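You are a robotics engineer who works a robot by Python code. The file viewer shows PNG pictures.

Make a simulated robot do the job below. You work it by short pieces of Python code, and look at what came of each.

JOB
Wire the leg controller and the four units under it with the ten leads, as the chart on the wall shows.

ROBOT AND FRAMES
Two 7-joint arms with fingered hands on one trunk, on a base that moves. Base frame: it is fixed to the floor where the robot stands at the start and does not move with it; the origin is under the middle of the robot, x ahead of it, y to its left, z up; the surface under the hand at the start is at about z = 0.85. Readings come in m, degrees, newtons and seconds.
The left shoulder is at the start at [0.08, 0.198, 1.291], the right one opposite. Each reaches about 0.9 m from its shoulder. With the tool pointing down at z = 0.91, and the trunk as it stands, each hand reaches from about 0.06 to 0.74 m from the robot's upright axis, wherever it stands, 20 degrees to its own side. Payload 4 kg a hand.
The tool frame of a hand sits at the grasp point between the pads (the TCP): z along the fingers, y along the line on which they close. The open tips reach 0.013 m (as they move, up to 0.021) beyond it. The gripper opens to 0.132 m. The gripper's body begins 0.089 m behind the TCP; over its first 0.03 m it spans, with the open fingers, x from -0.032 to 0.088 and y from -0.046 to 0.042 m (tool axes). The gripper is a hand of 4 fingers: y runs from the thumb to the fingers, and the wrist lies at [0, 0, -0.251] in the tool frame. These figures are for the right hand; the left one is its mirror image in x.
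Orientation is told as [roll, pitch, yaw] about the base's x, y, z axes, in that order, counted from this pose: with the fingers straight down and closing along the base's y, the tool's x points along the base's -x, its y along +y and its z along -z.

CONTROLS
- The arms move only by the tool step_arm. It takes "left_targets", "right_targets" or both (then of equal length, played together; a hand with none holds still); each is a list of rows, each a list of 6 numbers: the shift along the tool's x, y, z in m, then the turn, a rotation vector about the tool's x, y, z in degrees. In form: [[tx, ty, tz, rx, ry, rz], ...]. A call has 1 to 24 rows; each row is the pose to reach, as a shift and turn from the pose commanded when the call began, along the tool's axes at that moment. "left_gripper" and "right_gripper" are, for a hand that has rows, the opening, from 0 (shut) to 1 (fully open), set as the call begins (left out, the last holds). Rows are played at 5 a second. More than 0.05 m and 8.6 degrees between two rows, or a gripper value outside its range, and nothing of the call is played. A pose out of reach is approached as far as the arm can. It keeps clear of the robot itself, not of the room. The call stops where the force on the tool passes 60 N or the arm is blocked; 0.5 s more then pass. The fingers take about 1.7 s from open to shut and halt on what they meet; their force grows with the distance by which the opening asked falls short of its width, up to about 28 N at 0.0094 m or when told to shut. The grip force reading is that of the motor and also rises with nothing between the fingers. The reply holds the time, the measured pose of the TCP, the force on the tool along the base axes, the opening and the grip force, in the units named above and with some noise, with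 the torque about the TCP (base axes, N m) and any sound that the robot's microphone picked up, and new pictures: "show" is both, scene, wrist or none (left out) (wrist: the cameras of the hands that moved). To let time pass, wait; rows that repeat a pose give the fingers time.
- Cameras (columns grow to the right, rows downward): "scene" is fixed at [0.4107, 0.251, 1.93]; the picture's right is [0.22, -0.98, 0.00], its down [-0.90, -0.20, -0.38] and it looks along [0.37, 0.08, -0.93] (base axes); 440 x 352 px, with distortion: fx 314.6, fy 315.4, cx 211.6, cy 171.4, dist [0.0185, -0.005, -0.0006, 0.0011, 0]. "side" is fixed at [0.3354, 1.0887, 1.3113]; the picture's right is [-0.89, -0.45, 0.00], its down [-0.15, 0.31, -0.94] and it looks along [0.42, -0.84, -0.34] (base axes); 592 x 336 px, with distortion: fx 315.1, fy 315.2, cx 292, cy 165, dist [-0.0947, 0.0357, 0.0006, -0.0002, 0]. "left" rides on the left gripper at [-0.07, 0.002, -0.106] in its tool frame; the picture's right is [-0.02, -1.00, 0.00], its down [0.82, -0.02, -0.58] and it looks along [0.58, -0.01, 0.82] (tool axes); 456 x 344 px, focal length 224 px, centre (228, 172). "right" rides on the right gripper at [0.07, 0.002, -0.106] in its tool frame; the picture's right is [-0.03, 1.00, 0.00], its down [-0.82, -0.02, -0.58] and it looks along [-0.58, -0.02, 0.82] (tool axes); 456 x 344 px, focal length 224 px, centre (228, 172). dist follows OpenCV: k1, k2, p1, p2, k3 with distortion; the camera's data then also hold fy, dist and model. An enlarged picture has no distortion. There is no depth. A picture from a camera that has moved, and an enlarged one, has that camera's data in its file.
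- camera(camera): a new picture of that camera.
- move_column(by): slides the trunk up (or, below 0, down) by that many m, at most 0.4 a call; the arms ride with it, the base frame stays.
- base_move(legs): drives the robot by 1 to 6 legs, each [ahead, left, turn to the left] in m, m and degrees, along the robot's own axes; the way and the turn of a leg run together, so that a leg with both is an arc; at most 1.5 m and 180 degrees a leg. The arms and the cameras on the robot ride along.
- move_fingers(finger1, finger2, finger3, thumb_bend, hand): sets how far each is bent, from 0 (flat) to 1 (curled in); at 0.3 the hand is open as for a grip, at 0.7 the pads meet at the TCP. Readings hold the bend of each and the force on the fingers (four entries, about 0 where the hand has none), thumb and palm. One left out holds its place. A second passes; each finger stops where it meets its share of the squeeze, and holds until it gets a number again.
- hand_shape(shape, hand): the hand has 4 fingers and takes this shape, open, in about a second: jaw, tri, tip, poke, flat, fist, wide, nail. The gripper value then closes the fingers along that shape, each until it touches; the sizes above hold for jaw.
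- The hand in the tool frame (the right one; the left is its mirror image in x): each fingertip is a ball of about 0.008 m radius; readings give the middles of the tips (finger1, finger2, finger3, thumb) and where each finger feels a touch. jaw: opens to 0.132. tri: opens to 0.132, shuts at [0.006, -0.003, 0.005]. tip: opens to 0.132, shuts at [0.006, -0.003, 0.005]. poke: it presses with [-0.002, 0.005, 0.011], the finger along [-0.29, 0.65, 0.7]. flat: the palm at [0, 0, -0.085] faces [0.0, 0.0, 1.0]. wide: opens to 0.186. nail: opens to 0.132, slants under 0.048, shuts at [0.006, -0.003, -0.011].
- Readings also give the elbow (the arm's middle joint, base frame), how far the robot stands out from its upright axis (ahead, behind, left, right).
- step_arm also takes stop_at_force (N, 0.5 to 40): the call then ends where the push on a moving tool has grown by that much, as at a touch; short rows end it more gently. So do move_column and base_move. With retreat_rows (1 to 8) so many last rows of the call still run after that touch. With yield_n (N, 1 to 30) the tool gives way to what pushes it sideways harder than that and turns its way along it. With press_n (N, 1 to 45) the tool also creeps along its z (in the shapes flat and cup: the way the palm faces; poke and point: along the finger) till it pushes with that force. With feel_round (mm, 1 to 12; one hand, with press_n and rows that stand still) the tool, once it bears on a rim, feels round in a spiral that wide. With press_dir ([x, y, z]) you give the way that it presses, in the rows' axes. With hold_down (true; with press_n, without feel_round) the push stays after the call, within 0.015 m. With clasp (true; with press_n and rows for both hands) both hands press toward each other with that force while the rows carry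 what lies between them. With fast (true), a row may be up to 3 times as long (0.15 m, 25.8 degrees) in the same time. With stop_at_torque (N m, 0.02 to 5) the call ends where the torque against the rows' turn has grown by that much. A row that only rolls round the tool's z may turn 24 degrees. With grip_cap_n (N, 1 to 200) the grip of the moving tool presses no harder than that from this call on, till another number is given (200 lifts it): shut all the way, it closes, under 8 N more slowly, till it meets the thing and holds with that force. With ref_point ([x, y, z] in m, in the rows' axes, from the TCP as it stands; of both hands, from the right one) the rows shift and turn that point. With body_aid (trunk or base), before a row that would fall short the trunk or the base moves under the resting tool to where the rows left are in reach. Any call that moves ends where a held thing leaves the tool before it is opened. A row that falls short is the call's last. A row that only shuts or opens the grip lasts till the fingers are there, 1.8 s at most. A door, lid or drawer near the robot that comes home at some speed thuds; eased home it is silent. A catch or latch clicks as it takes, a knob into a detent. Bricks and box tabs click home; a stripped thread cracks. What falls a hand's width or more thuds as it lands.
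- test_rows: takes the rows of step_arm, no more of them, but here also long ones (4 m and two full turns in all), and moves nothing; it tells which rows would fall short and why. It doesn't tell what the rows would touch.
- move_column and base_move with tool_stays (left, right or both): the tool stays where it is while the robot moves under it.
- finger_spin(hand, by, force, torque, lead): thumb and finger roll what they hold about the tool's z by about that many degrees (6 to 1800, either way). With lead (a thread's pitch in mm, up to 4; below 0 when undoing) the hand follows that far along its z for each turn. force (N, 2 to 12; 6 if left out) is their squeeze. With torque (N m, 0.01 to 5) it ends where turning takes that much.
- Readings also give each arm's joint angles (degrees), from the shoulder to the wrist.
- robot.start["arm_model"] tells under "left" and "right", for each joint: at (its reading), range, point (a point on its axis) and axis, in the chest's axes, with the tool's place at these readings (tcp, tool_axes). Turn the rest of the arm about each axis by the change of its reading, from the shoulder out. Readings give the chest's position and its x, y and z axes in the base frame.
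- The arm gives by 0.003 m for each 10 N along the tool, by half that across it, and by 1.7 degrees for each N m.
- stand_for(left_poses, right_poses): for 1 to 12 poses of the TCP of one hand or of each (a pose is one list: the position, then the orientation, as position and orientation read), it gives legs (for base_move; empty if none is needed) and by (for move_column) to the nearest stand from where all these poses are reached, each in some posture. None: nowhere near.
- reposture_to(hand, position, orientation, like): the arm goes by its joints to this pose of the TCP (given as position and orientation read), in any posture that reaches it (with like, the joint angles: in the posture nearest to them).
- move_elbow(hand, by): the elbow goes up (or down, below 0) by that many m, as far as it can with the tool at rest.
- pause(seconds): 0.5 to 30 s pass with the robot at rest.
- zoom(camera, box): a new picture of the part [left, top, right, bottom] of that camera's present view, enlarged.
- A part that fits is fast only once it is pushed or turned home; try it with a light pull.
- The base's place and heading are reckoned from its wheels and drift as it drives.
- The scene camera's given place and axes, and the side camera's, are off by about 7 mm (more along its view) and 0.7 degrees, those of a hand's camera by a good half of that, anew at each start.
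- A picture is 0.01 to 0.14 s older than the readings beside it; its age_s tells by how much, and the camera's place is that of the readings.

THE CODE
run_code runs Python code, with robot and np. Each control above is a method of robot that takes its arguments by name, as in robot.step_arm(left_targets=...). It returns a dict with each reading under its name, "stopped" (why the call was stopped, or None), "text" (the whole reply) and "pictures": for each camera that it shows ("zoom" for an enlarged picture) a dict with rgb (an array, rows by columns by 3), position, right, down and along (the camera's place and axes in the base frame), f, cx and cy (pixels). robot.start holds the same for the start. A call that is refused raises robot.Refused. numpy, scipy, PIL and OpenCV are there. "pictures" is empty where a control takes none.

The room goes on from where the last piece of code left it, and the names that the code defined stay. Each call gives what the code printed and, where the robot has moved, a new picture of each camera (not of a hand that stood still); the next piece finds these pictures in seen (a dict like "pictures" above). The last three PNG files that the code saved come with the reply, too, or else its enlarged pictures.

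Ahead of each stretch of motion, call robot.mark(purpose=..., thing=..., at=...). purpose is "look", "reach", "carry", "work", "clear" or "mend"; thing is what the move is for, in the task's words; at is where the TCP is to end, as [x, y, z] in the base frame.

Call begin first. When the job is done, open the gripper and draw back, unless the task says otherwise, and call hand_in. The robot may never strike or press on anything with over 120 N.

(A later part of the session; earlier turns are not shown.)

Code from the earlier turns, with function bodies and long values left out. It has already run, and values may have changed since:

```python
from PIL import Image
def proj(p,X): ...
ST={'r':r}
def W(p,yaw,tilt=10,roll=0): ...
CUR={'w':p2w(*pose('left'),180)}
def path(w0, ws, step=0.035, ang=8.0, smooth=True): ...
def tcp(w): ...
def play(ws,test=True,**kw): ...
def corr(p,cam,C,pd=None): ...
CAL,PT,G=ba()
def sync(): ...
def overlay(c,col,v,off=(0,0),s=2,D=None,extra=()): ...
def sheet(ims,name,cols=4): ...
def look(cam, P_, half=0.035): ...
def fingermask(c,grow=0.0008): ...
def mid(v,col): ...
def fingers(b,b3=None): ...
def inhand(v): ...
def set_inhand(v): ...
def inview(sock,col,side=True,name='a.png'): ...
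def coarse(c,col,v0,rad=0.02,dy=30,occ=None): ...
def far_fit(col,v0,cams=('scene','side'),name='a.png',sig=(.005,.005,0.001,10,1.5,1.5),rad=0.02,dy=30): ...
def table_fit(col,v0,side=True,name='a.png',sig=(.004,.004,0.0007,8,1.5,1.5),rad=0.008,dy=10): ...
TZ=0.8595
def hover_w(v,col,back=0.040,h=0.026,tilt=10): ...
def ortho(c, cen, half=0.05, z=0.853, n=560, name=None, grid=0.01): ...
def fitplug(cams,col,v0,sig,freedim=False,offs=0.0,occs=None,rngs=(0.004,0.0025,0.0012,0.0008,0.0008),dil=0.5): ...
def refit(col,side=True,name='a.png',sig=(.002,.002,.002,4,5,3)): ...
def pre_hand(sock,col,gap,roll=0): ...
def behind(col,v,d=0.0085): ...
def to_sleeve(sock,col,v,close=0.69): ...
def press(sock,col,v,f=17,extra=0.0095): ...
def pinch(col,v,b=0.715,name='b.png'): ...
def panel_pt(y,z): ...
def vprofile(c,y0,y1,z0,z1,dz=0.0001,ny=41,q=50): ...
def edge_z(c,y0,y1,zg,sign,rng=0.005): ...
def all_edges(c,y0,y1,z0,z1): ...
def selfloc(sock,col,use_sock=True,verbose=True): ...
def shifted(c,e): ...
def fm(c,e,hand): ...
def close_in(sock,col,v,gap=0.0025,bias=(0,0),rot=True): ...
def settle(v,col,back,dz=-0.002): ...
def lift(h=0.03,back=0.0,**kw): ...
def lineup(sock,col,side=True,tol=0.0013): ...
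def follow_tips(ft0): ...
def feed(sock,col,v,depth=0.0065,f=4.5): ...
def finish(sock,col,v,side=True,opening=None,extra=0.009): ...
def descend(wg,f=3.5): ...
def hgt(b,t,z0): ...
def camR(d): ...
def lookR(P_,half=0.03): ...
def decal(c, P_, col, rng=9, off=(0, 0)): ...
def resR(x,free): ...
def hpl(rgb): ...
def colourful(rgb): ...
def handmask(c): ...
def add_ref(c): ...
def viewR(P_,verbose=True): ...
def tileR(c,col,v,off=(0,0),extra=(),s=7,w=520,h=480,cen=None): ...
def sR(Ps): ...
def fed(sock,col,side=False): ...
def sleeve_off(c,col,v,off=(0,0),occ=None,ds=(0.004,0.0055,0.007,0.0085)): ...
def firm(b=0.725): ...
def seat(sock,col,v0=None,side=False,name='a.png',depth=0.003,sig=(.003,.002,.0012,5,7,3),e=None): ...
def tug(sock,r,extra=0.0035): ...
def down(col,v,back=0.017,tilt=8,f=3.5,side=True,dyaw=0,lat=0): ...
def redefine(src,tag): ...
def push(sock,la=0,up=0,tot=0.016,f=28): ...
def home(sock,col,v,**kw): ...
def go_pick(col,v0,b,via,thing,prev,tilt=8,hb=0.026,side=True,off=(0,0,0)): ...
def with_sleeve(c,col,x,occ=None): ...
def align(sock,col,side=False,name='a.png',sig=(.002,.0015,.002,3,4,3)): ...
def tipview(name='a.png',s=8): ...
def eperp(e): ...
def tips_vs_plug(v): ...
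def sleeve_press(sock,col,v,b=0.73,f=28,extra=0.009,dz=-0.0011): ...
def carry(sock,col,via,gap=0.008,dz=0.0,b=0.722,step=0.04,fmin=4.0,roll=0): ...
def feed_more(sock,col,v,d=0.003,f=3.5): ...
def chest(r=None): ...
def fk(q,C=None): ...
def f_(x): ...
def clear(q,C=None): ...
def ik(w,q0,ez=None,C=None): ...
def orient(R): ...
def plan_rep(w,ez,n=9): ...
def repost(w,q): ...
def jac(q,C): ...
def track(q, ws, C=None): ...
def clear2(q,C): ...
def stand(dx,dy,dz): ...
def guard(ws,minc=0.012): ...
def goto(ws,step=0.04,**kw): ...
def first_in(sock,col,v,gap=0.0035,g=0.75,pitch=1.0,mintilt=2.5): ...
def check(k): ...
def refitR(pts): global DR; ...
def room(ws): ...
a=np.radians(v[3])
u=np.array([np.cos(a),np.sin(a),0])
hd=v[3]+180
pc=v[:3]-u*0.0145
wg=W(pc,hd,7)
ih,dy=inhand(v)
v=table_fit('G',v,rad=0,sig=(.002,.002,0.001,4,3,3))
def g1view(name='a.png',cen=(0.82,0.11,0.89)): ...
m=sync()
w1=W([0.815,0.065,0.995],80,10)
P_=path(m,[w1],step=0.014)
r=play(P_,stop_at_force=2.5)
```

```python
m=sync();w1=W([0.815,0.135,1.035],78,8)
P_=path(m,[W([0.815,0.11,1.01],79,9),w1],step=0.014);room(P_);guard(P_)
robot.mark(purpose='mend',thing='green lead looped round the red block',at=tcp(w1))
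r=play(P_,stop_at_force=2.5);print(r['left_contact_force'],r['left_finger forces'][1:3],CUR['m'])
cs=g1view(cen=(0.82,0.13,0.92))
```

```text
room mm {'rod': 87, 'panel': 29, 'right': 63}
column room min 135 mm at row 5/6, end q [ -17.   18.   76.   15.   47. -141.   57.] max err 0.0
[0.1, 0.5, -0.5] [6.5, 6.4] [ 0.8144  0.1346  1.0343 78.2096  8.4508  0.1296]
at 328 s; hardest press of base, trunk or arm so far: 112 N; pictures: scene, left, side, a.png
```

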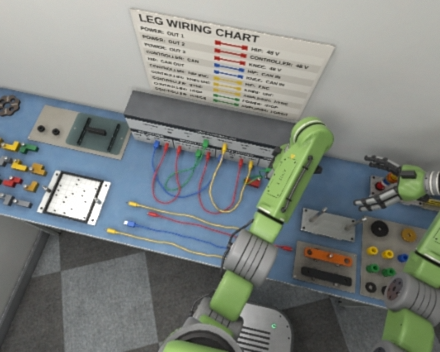

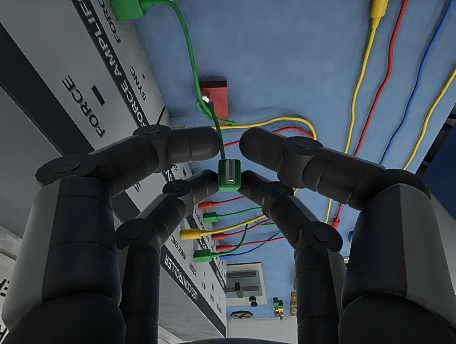

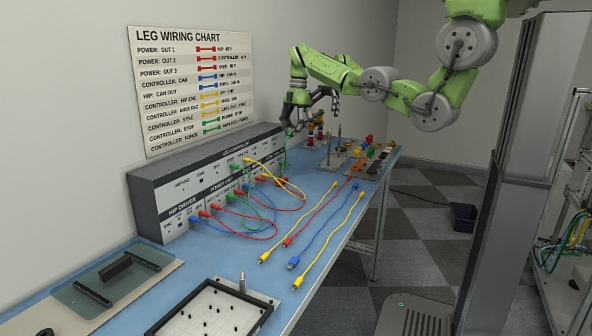

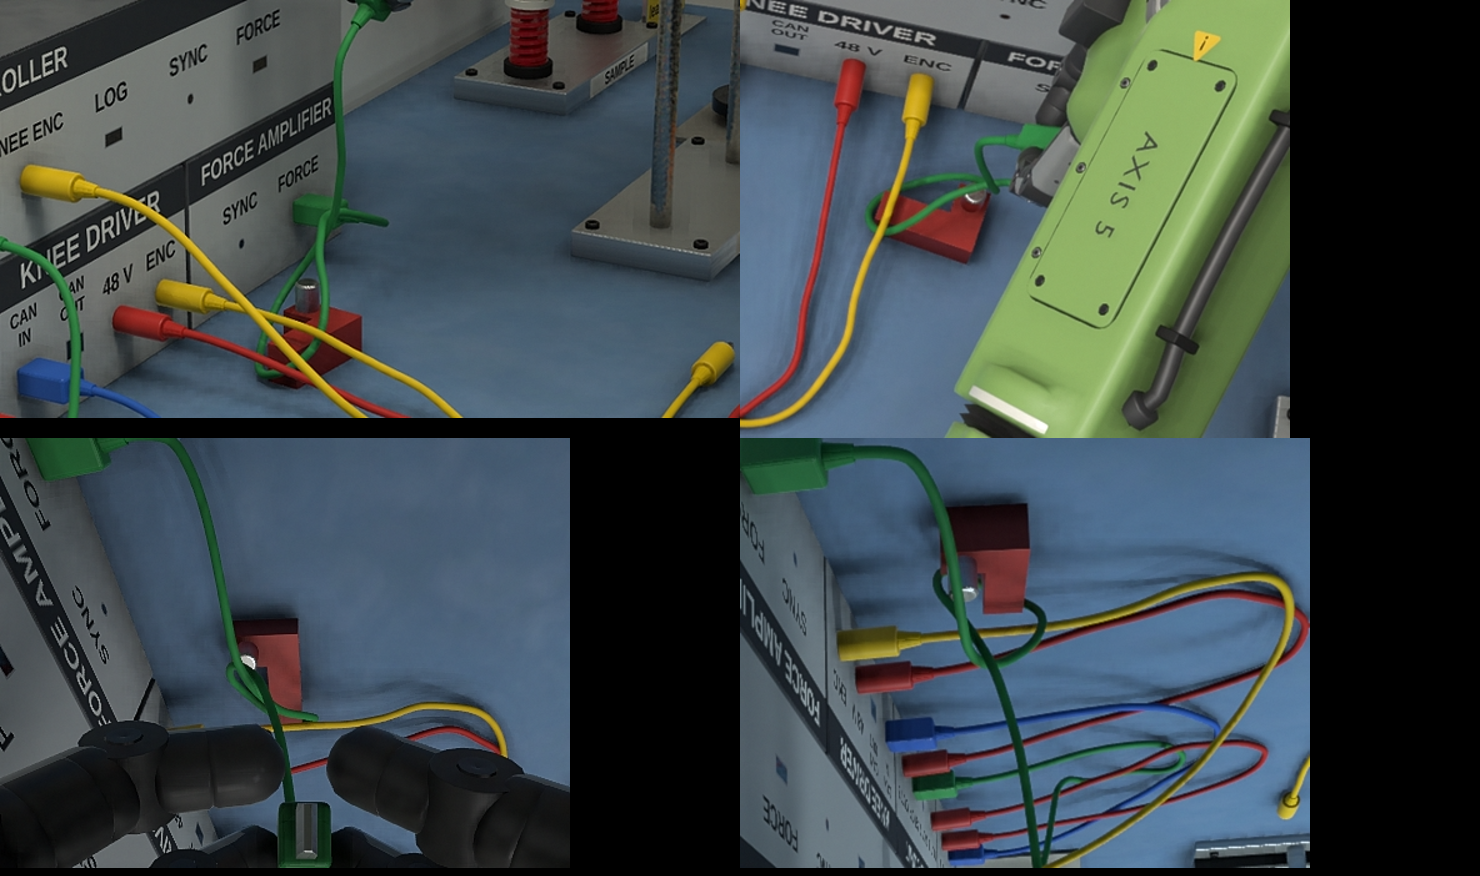

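```python
cen=np.array([0.835,0.168,0.865])
f0=corr(robot.start['pictures']['scene'],'scene',CAL);u_,v_=proj(f0,cen);print(u_,v_)
b0=Image.fromarray(f0['rgb']).crop((int(u_)-18,int(v_)-15,int(u_)+18,int(v_)+15)).resize((540,450),Image.BICUBIC)
n0=robot.camera(camera='scene')['pictures']['scene'];b1=Image.fromarray(n0['rgb']).crop((int(u_)-18,int(v_)-15,int(u_)+18,int(v_)+15)).resize((540,450),Image.BICUBIC)
cs=[look('side',cen+[0,0,0.01],0.04),look('left',cen,0.04),lookR(cen,0.04),look('scene',cen,0.04)]
sheet([b0,b1]+[Image.fromarray(c['rgb']).resize((c['rgb'].shape[1]*5//4,c['rgb'].shape[0]*5//4),Image.BICUBIC) for c in cs],'a.png',2)
```

```text
252.55126400699604 181.33948270562206
at 328 s; hardest press of base, trunk or arm so far: 112 N; pictures: a.png
```

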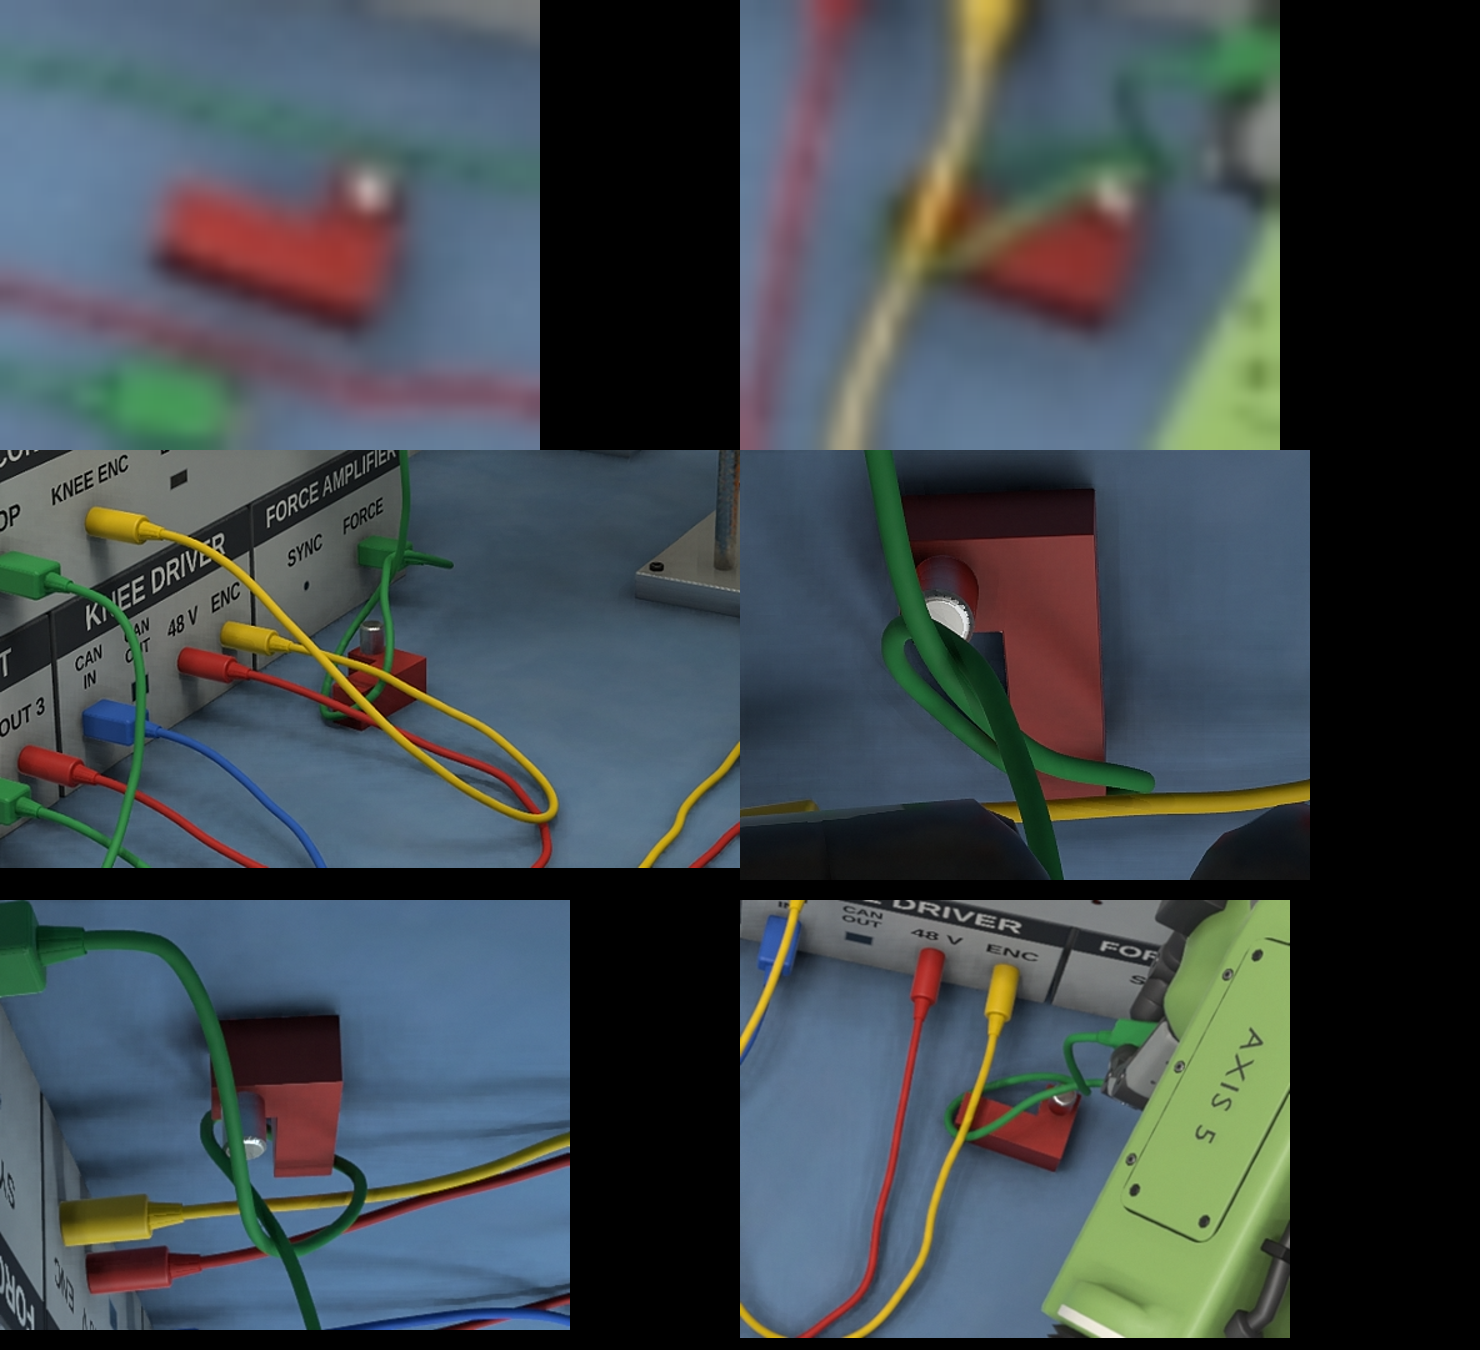

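```python
m=sync();w1=W([0.815,0.155,1.07],76,8)
P_=path(m,[w1],step=0.014);room(P_);guard(P_)
robot.mark(purpose='mend',thing='green lead looped round the red block',at=tcp(w1))
r=play(P_,stop_at_force=2.5);print(r['left_contact_force'],r['left_finger forces'][1:3],CUR['m'])
cen=np.array([0.835,0.15,0.89])
cs=[look('side',cen+[0,0,0.02],0.06),look('left',cen,0.06),lookR(cen+[0,0,0.02],0.06),look('scene',cen,0.06)]
sheet([Image.fromarray(c['rgb']).resize((c['rgb'].shape[1]*5//4,c['rgb'].shape[0]*5//4),Image.BICUBIC) for c in cs],'a.png',2)
```

```text
room mm {'rod': 150, 'panel': 52, 'right': 136}
column room min 135 mm at row 1/3, end q [ -15.   19.   83.   11.   50. -146.   56.] max err 0.0
[-0.1, 1.0, -0.6] [6.4, 6.4] [ 0.8156  0.1546  1.0687 75.6404  7.6634  0.1112]
at 331 s; hardest press of base, trunk or arm so far: 112 N; pictures: scene, left, side, a.png
```

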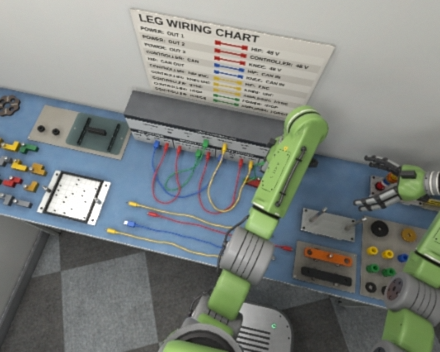

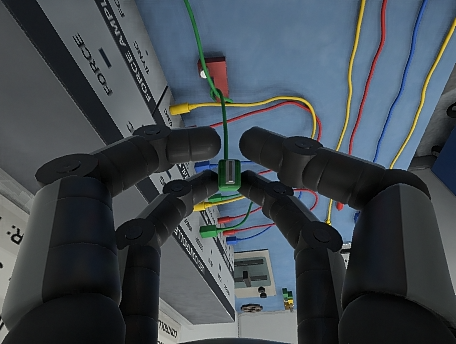

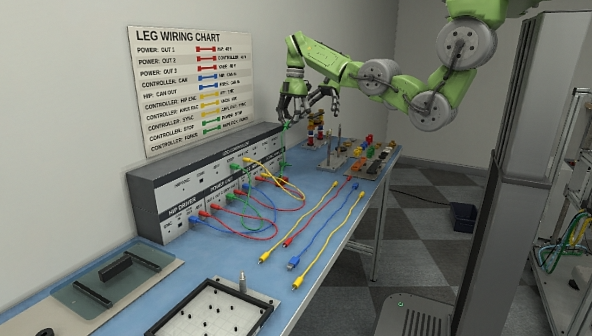

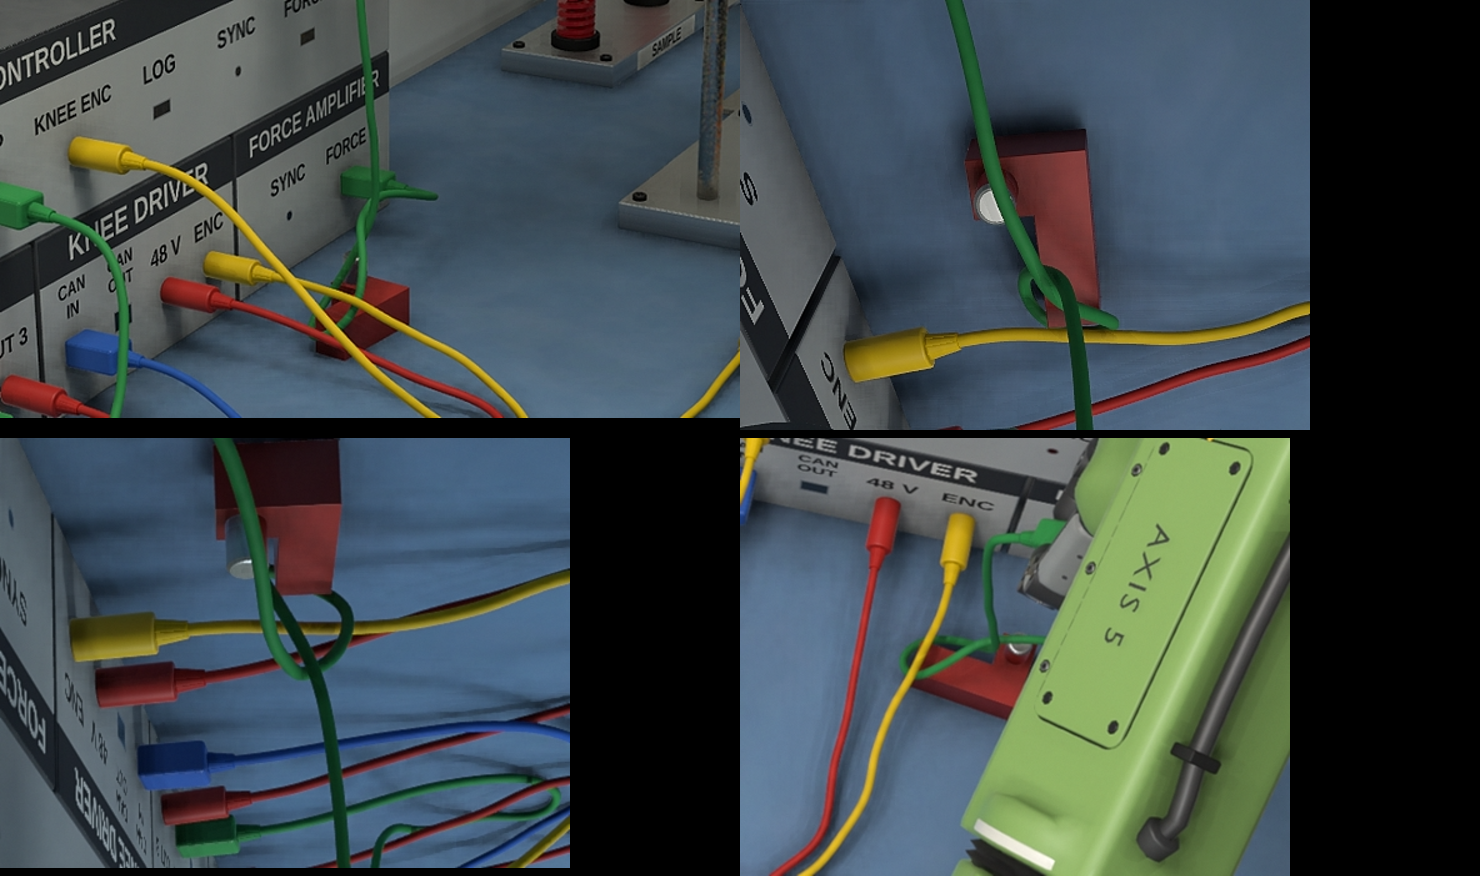

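```python
m=sync();w1=W([0.812,0.16,1.092],74,8)
P_=path(m,[w1],step=0.012);guard(P_)
robot.mark(purpose='mend',thing='green lead looped round the red block',at=tcp(w1))
r=play(P_,stop_at_force=2.5);print(r['left_contact_force'],r['left_finger forces'][1:3],CUR['m'])
def loopview(cen=(0.835,0.16,0.89),h=0.045):
    cen=np.array(cen);cs=[look('side',cen+[0,0,0.02],h),look('left',cen,h),lookR(cen+[0,0,0.01],h),look('scene',cen,h)]
    sheet([Image.fromarray(c['rgb']).resize((c['rgb'].shape[1]*5//4,c['rgb'].shape[0]*5//4),Image.BICUBIC) for c in cs],'a.png',2);return cs
cs=loopview()
```

```text
column room min 140 mm at row 1/3, end q [ -14.   20.   86.    8.   53. -149.   56.] max err 0.0
[0.2, 0.5, -0.1] [6.4, 6.4] [ 0.8132  0.1616  1.0933 74.3926  7.7989 -0.2382]
at 333 s; hardest press of base, trunk or arm so far: 112 N; pictures: scene, left, side, a.png
```

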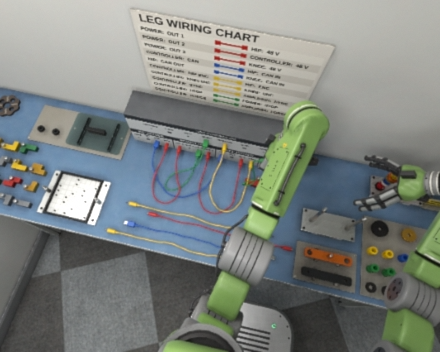

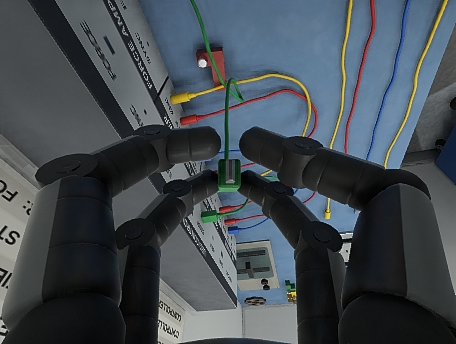

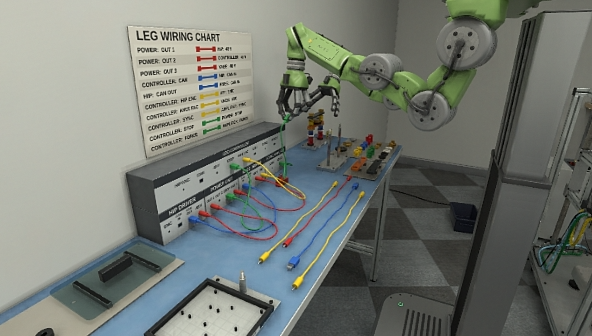

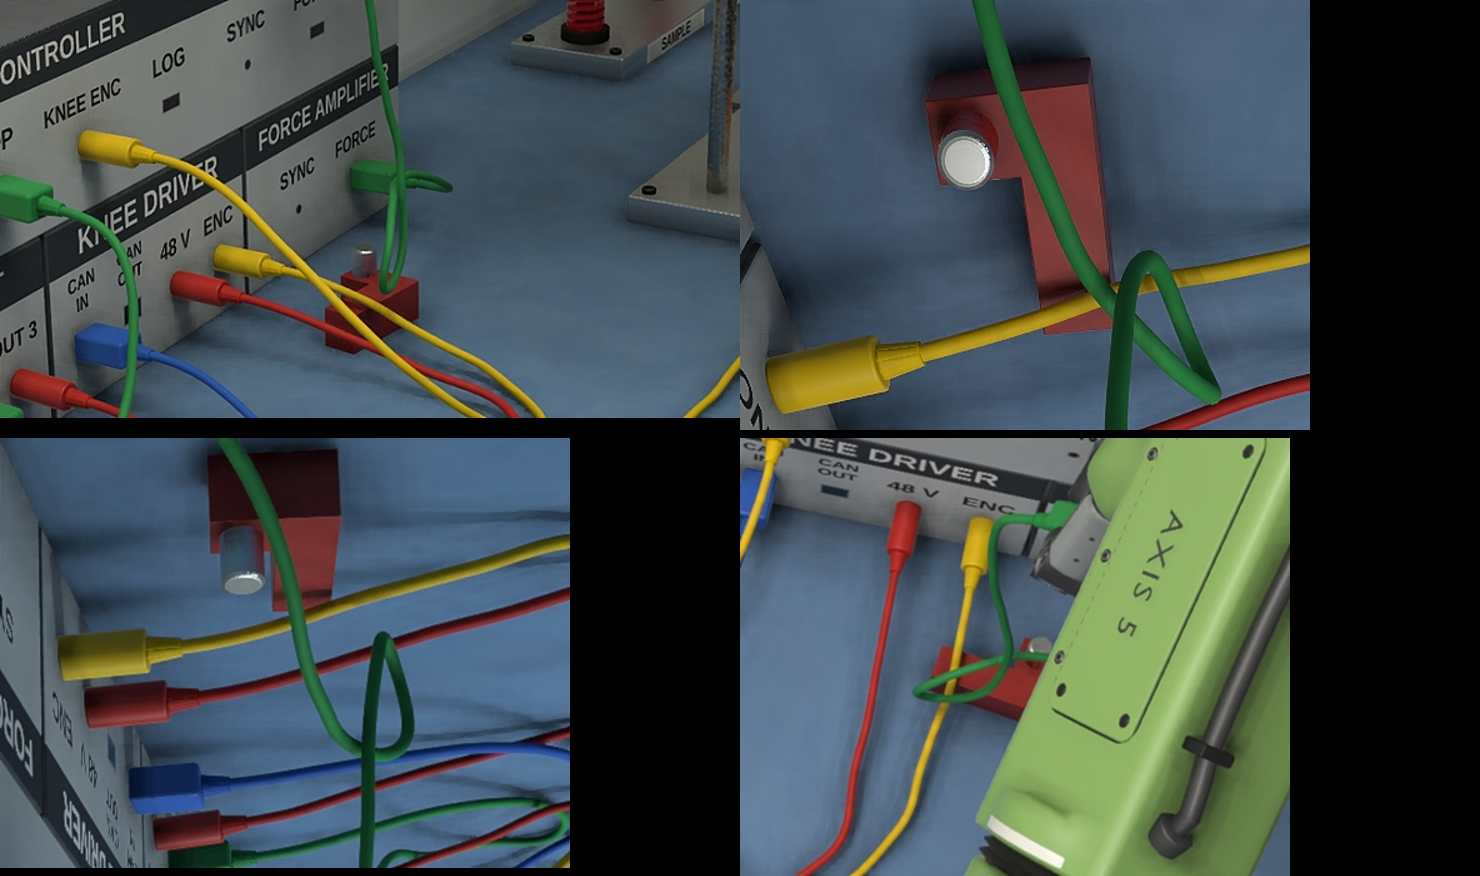

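```python
m=sync();w1=W([0.728,0.06,0.915],40,14)
P_=path(m,[W([0.735,0.11,1.07],55,10),W([0.725,0.08,0.99],42,12),w1],step=0.025);room(P_);guard(P_)
robot.mark(purpose='mend',thing='green lead plug lying on its side',at=tcp(W([0.708,0.04,0.863],40,14)))
r=play(P_);print(r['left_contact_force'],r['left_finger forces'][1:3],CUR['m'])
cs=g1view(cen=(0.78,0.10,0.88))
```

```text
room mm {'rod': 30, 'panel': 95, 'right': 100}
column room min 80 mm at row 5/11, end q [ -32.  -10.   60.   61.   36. -135.   28.] max err 0.0
[-0.4, -0.1, 0.6] [6.5, 6.4] [ 0.7256  0.0625  0.915  39.8792 14.09    0.0365]
at 336 s; hardest press of base, trunk or arm so far: 112 N; pictures: scene, left, side, a.png
```

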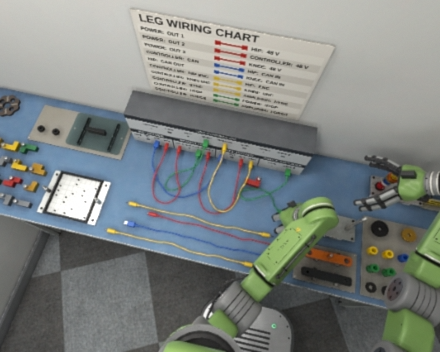

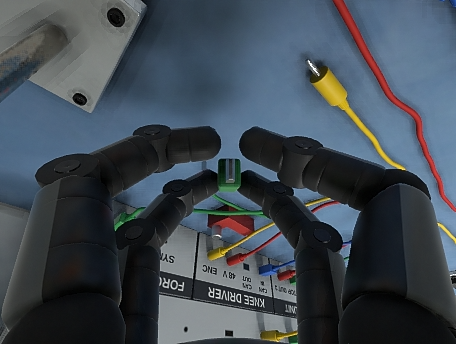

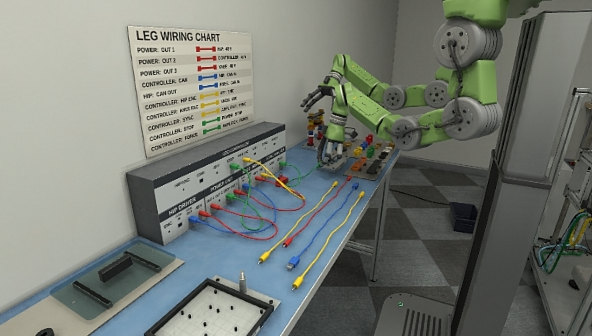

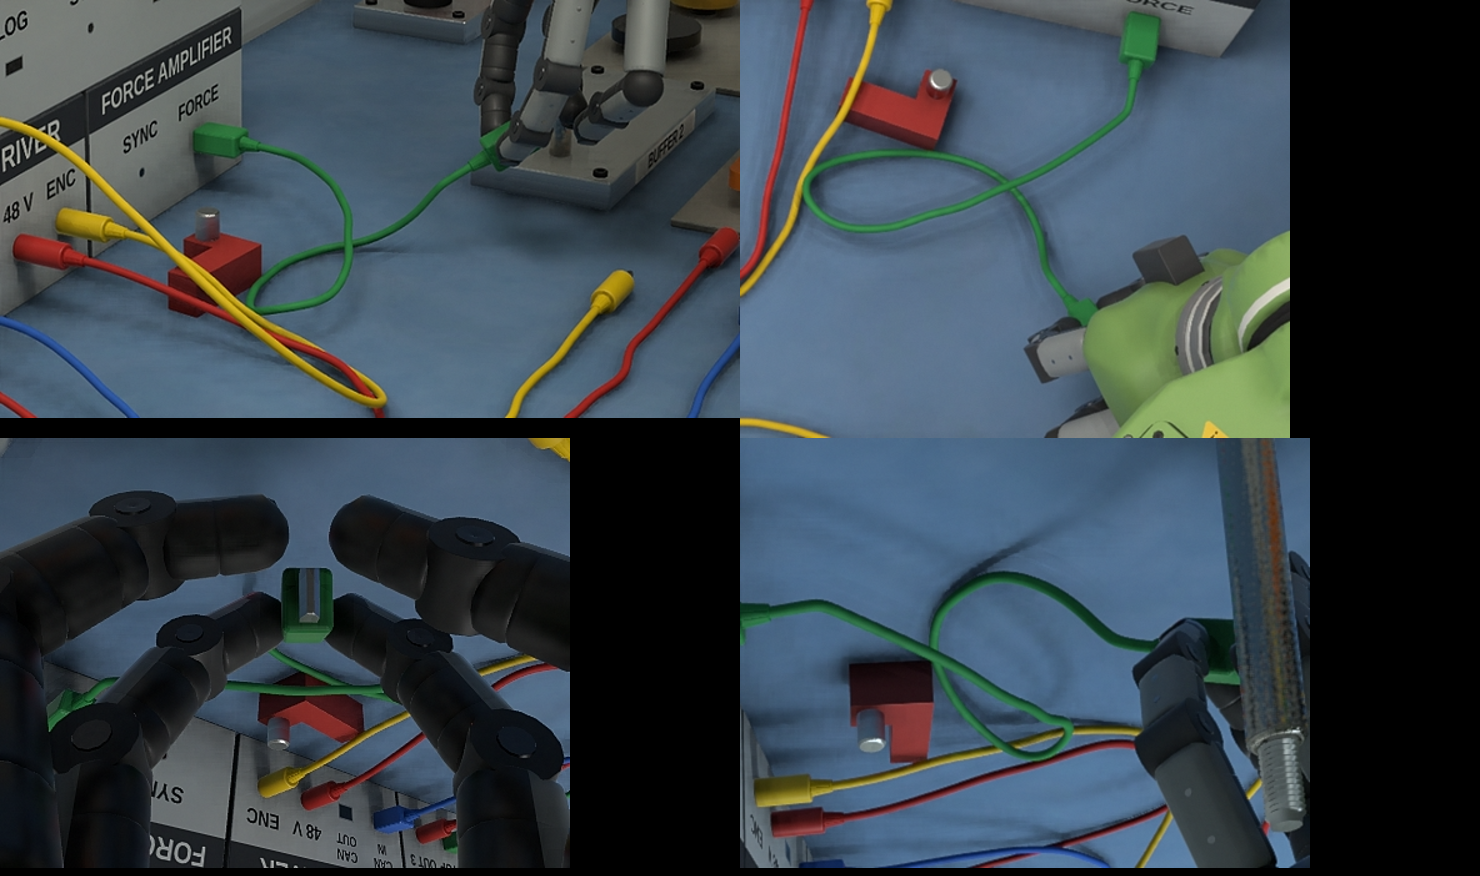

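```python
m=sync();w1=W([0.709,0.044,0.8615],40,6)
P_=path(m,[W([0.717,0.051,0.876],40,10),w1],step=0.014);room(P_);guard(P_)
r=play(P_[:-2],test=False);r=play(P_[-2:],test=False,stop_at_force=2.5);print(r['left_contact_force'],r['left_finger forces'][1:3],CUR['m'])
m=CUR['m'];v=np.r_[m[:3]-np.array([np.cos(np.radians(40)),np.sin(np.radians(40)),0])*0.0132,-140,3,90];v[2]=0.859
v=table_fit('G',v,rad=0,sig=(.003,.003,0.002,5,10,4));print(inhand(v))
```

```text
room mm {'rod': 26, 'panel': 143, 'right': 89}
column room min 87 mm at row 5/5, end q [ -31.  -11.   61.   52.   38. -125.   23.] max err 0.0
[-0.4, -0.1, 2.5] [4.7, 4.6] [ 0.7091  0.044   0.8632 39.7373  6.45    0.1934]
plug [   0.6972    0.0361    0.8599 -143.417     1.2696   92.137 ] edges [46, 51] res 0.18 offs [1.7 0.8]
(array([-0.0141,  0.0016, -0.0034]), np.float64(176.83623914187115))
at 339 s; hardest press of base, trunk or arm so far: 112 N; pictures: scene, left, side, a.png
```

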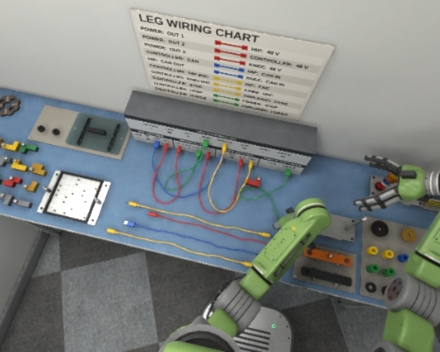

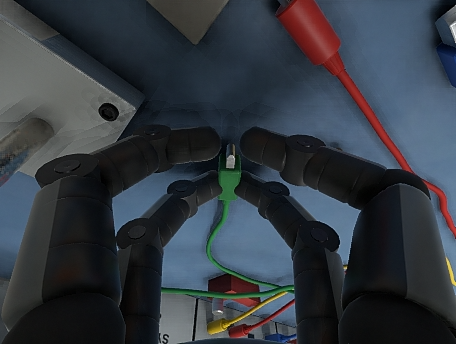

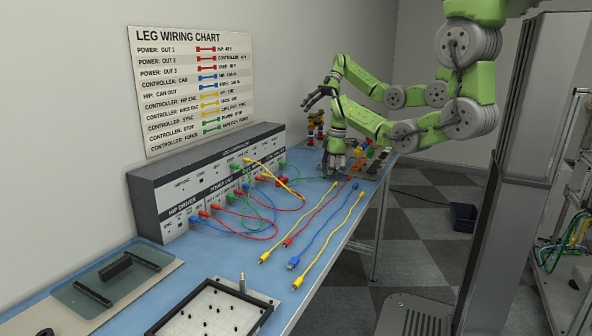

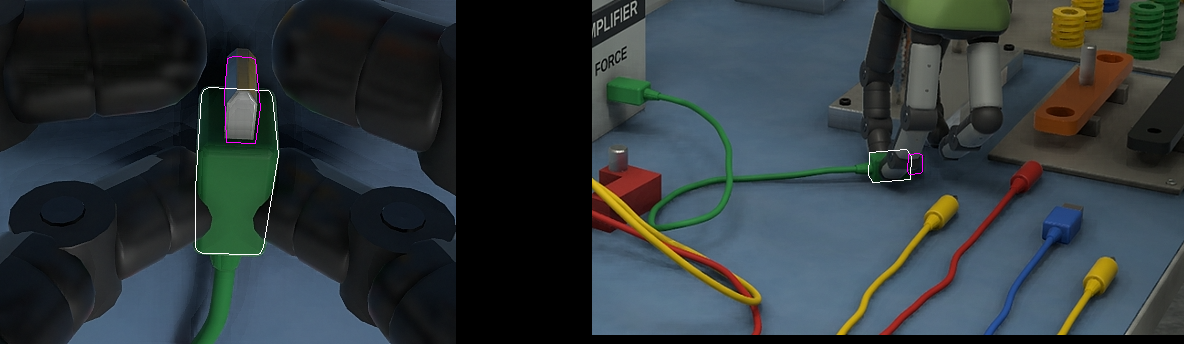

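```python
r=fingers(0.665,0.57);print(r['left_fingertips'],r['left_finger forces'],r['left_contact_force'])
v1=table_fit('G',v,rad=0,sig=(.003,.003,0.002,5,5,10))
```

```text
[[-0.0182, 0.0126, -0.0106], [0.0179, 0.0157, 0.0051], [0.0181, -0.0279, 0.005], [-0.0181, -0.012, -0.0109]] [0.1, 0.1, 0.0, 0.1, 0.0, 0.0] [0.2, 0.0, 0.2]
plug [   0.6943    0.0368    0.8604 -151.6491    3.1082   81.9476] edges [69, 46] res 0.28 offs [ 1.4 -0.5]
at 340 s; hardest press of base, trunk or arm so far: 112 N; pictures: scene, side, a.png
```

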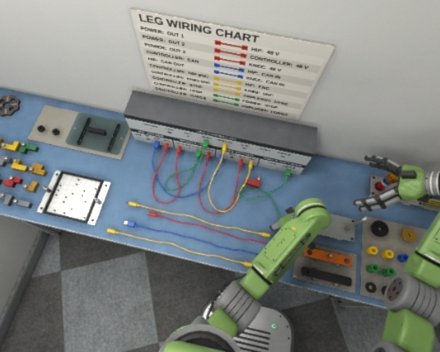

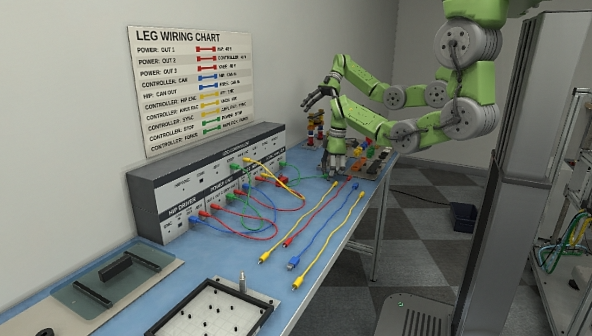

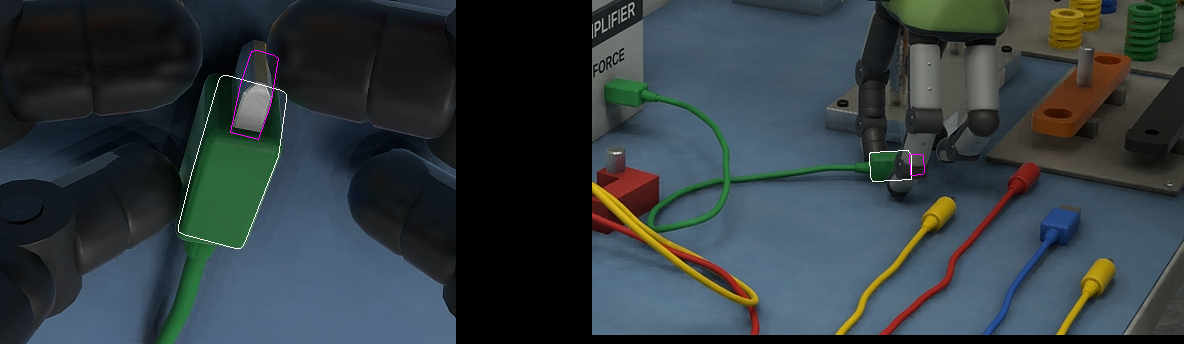

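```python
m=sync();a=np.radians(34);n=np.array([-np.sin(a),np.cos(a),0,0,0,0]);up=np.array([0,0,1,0,0,0.]);bk=-np.array([np.cos(a),np.sin(a),0,0,0,0])
robot.mark(purpose='mend',thing='tip the green plug flat',at=tcp(m+n*0.018+up*0.009))
r=play([m+n*0.003+up*0.002+bk*0.001,m+n*0.007+up*0.006+bk*0.002,m+n*0.012+up*0.008+bk*0.002,m+n*0.018+up*0.009+bk*0.002],test=False);print(r['left_contact_force'],r['left_finger forces'],CUR['m'])
v0=v1.copy();v0[:3]+=n[:3]*0.014;v0[2]=0.8568;v0[4:]=0
v2=table_fit('G',v0,rad=0.008,dy=20,sig=(.004,.004,0.001,8,2,3))
```

```text
[0.1, -0.6, 2.6] [0.1, 2.2, 0.0, 0.0, 0.0, 0.1] [ 0.6974  0.0573  0.8704 39.8494  5.9552  0.2128]
plug [   0.6904    0.0516    0.8572 -155.336     6.4305   -0.4916] edges [54, 23] res 0.56 offs [ 0.8 -0.9]
at 341 s; hardest press of base, trunk or arm so far: 112 N; pictures: scene, left, side, a.png
```

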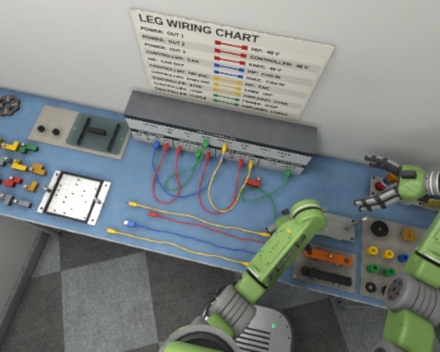

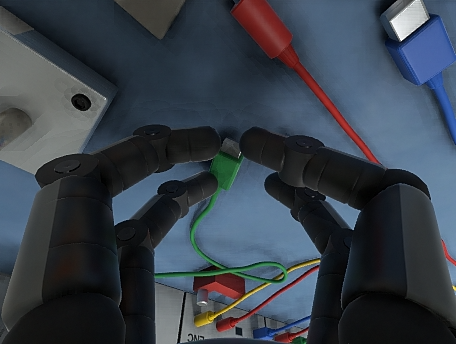

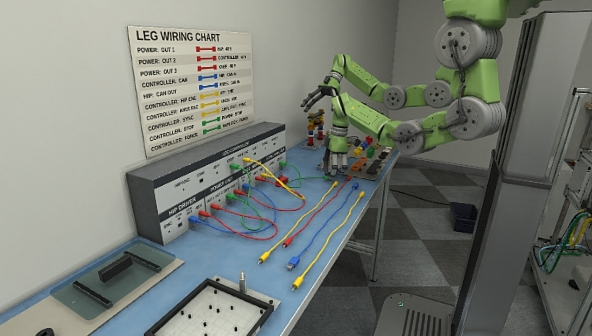

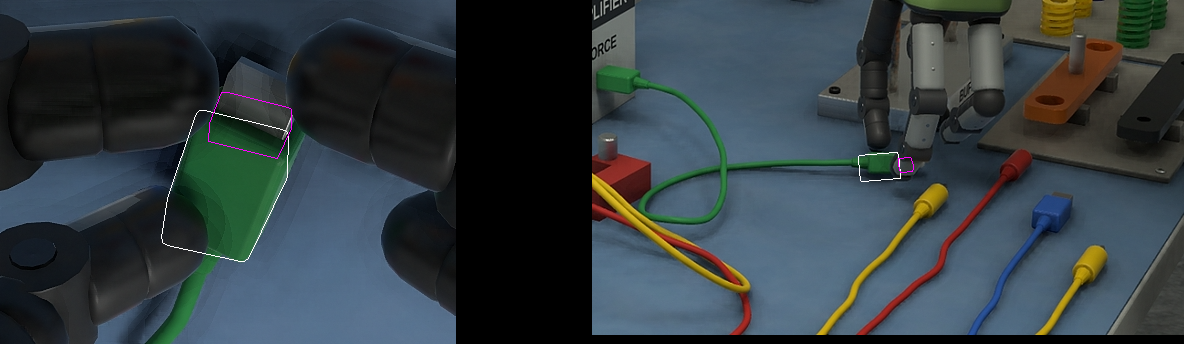

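```python
cs=[look('left',mid(v2,'G'),0.03),look('side',mid(v2,'G'),0.02),lookR(mid(v2,'G'),0.03)];oc=fingermask(cs[0]);res=[]
for ro in(120,135,150,165):
    v0=np.r_[0.687,0.051,0.860,-160,0,ro]
    x,ne,me=fitplug(cs[:2],'G',v0,(.004,.004,0.002,8,5,15),False,[0.01,1.5],occs=[oc,None],rngs=(0.004,0.0025,0.0012,0.0008));print(x[:6].round(4),ne,round(me,2));res.append((me,x))
x=min(res,key=lambda t:t[0])[1]
sheet([overlay(cs[0],'G',x[:6],x[9:11],2),Image.fromarray(cs[0]['rgb']).resize((912,688),Image.BICUBIC),Image.fromarray(cs[1]['rgb']),Image.fromarray(cs[2]['rgb'])],'a.png',2);print(ST['r']['left_touch'],ST['r']['left_fingertips'])
```

```text
[   0.6878    0.0515    0.8589 -161.7194   -1.4181  139.6946] [18, 31] 0.2
[   0.688     0.0509    0.8594 -158.4451   -0.9903  147.0805] [13, 38] 0.14
[   0.6877    0.0499    0.8612 -156.8889   -0.8255  156.9029] [45, 51] 0.36
[   0.6878    0.0489    0.8643 -150.9114   18.4501  162.5407] [71, 38] 0.37
[None, [0.016, 0.0127, 0.0134], None, None] [[-0.0182, 0.0126, -0.0106], [0.0182, 0.0138, 0.0042], [0.0187, -0.0305, 0.0054], [-0.0181, -0.012, -0.0109]]
at 341 s; hardest press of base, trunk or arm so far: 112 N; pictures: a.png
```

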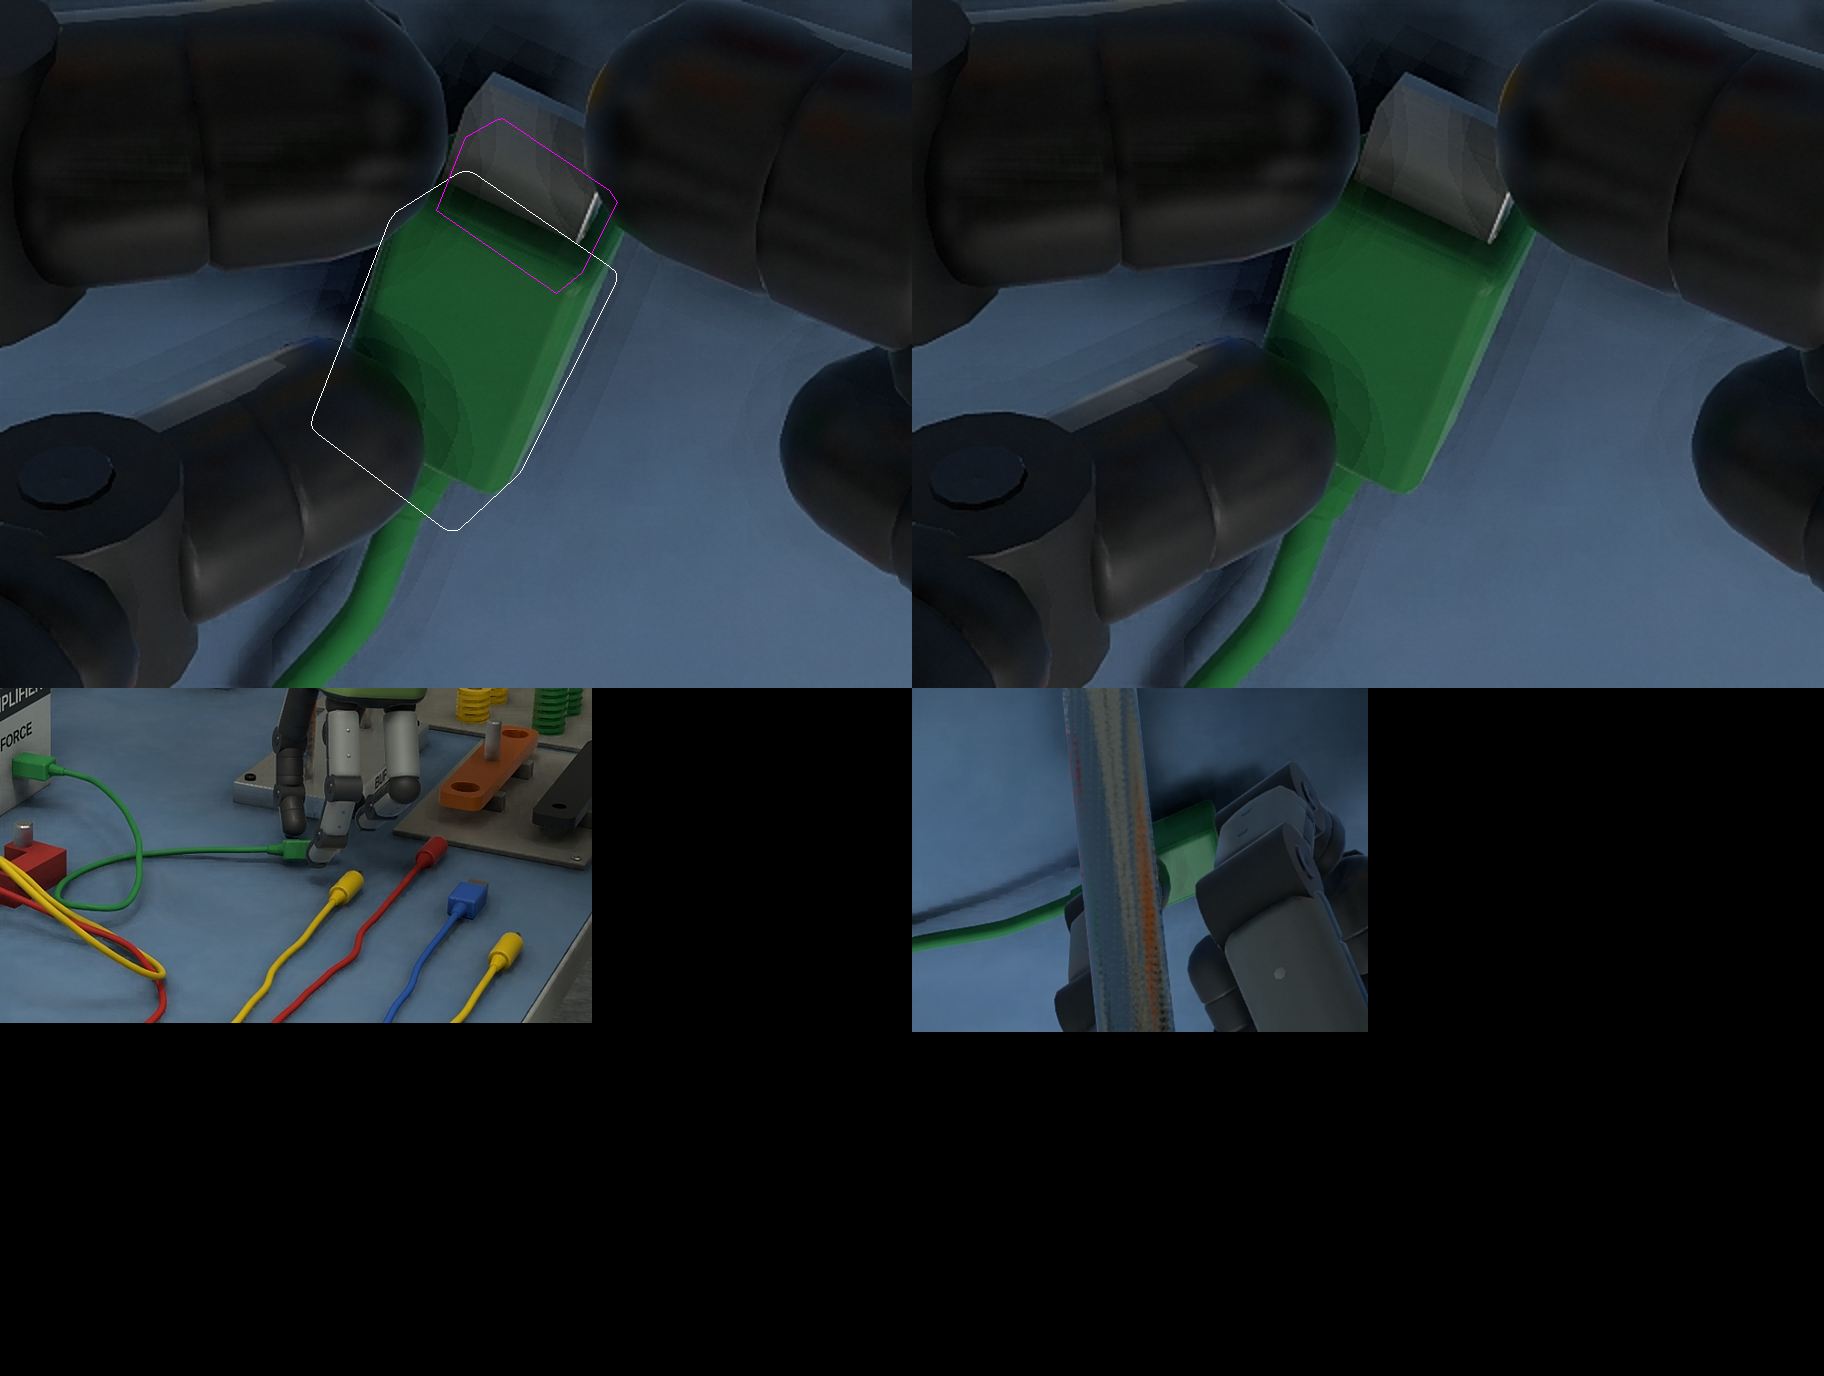

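```python
col='Y'
cs=[look('side',np.array([0.656,0.09,0.857]),0.04)]
v0=np.r_[0.656,0.079,0.857,-90,0,0]
x,ne,me=fitplug(cs,col,v0,(.004,.004,0.0005,8,1,.01),False,[0.7],rngs=(0.004,0.0025,0.0015,0.0012));print(x[:6],ne,me);v0=x[:6]
m=sync();robot.mark(purpose='clear',thing='green lead plug',at=tcp(m+[0,0,0.03,0,0,0]))
r=play([m+[0,0,0.012,0,0,0],m+[0,0,0.03,0,0,0]],test=False)
vG1=table_fit('G',np.r_[0.688,0.051,0.857,-158,0,0],rad=0.006,dy=15,sig=(.004,.004,0.001,8,3,5))
```

```text
[  0.6556   0.0788   0.857  -90.4937   0.3455  -0.    ] [101] 0.11246806571968157
plug [   0.696     0.0439    0.857  -160.3839    1.8528   -4.4767] edges [5, 26] res 0.14 offs [-1.6 -0.9]
at 342 s; hardest press of base, trunk or arm so far: 112 N; pictures: scene, left, side, a.png
```

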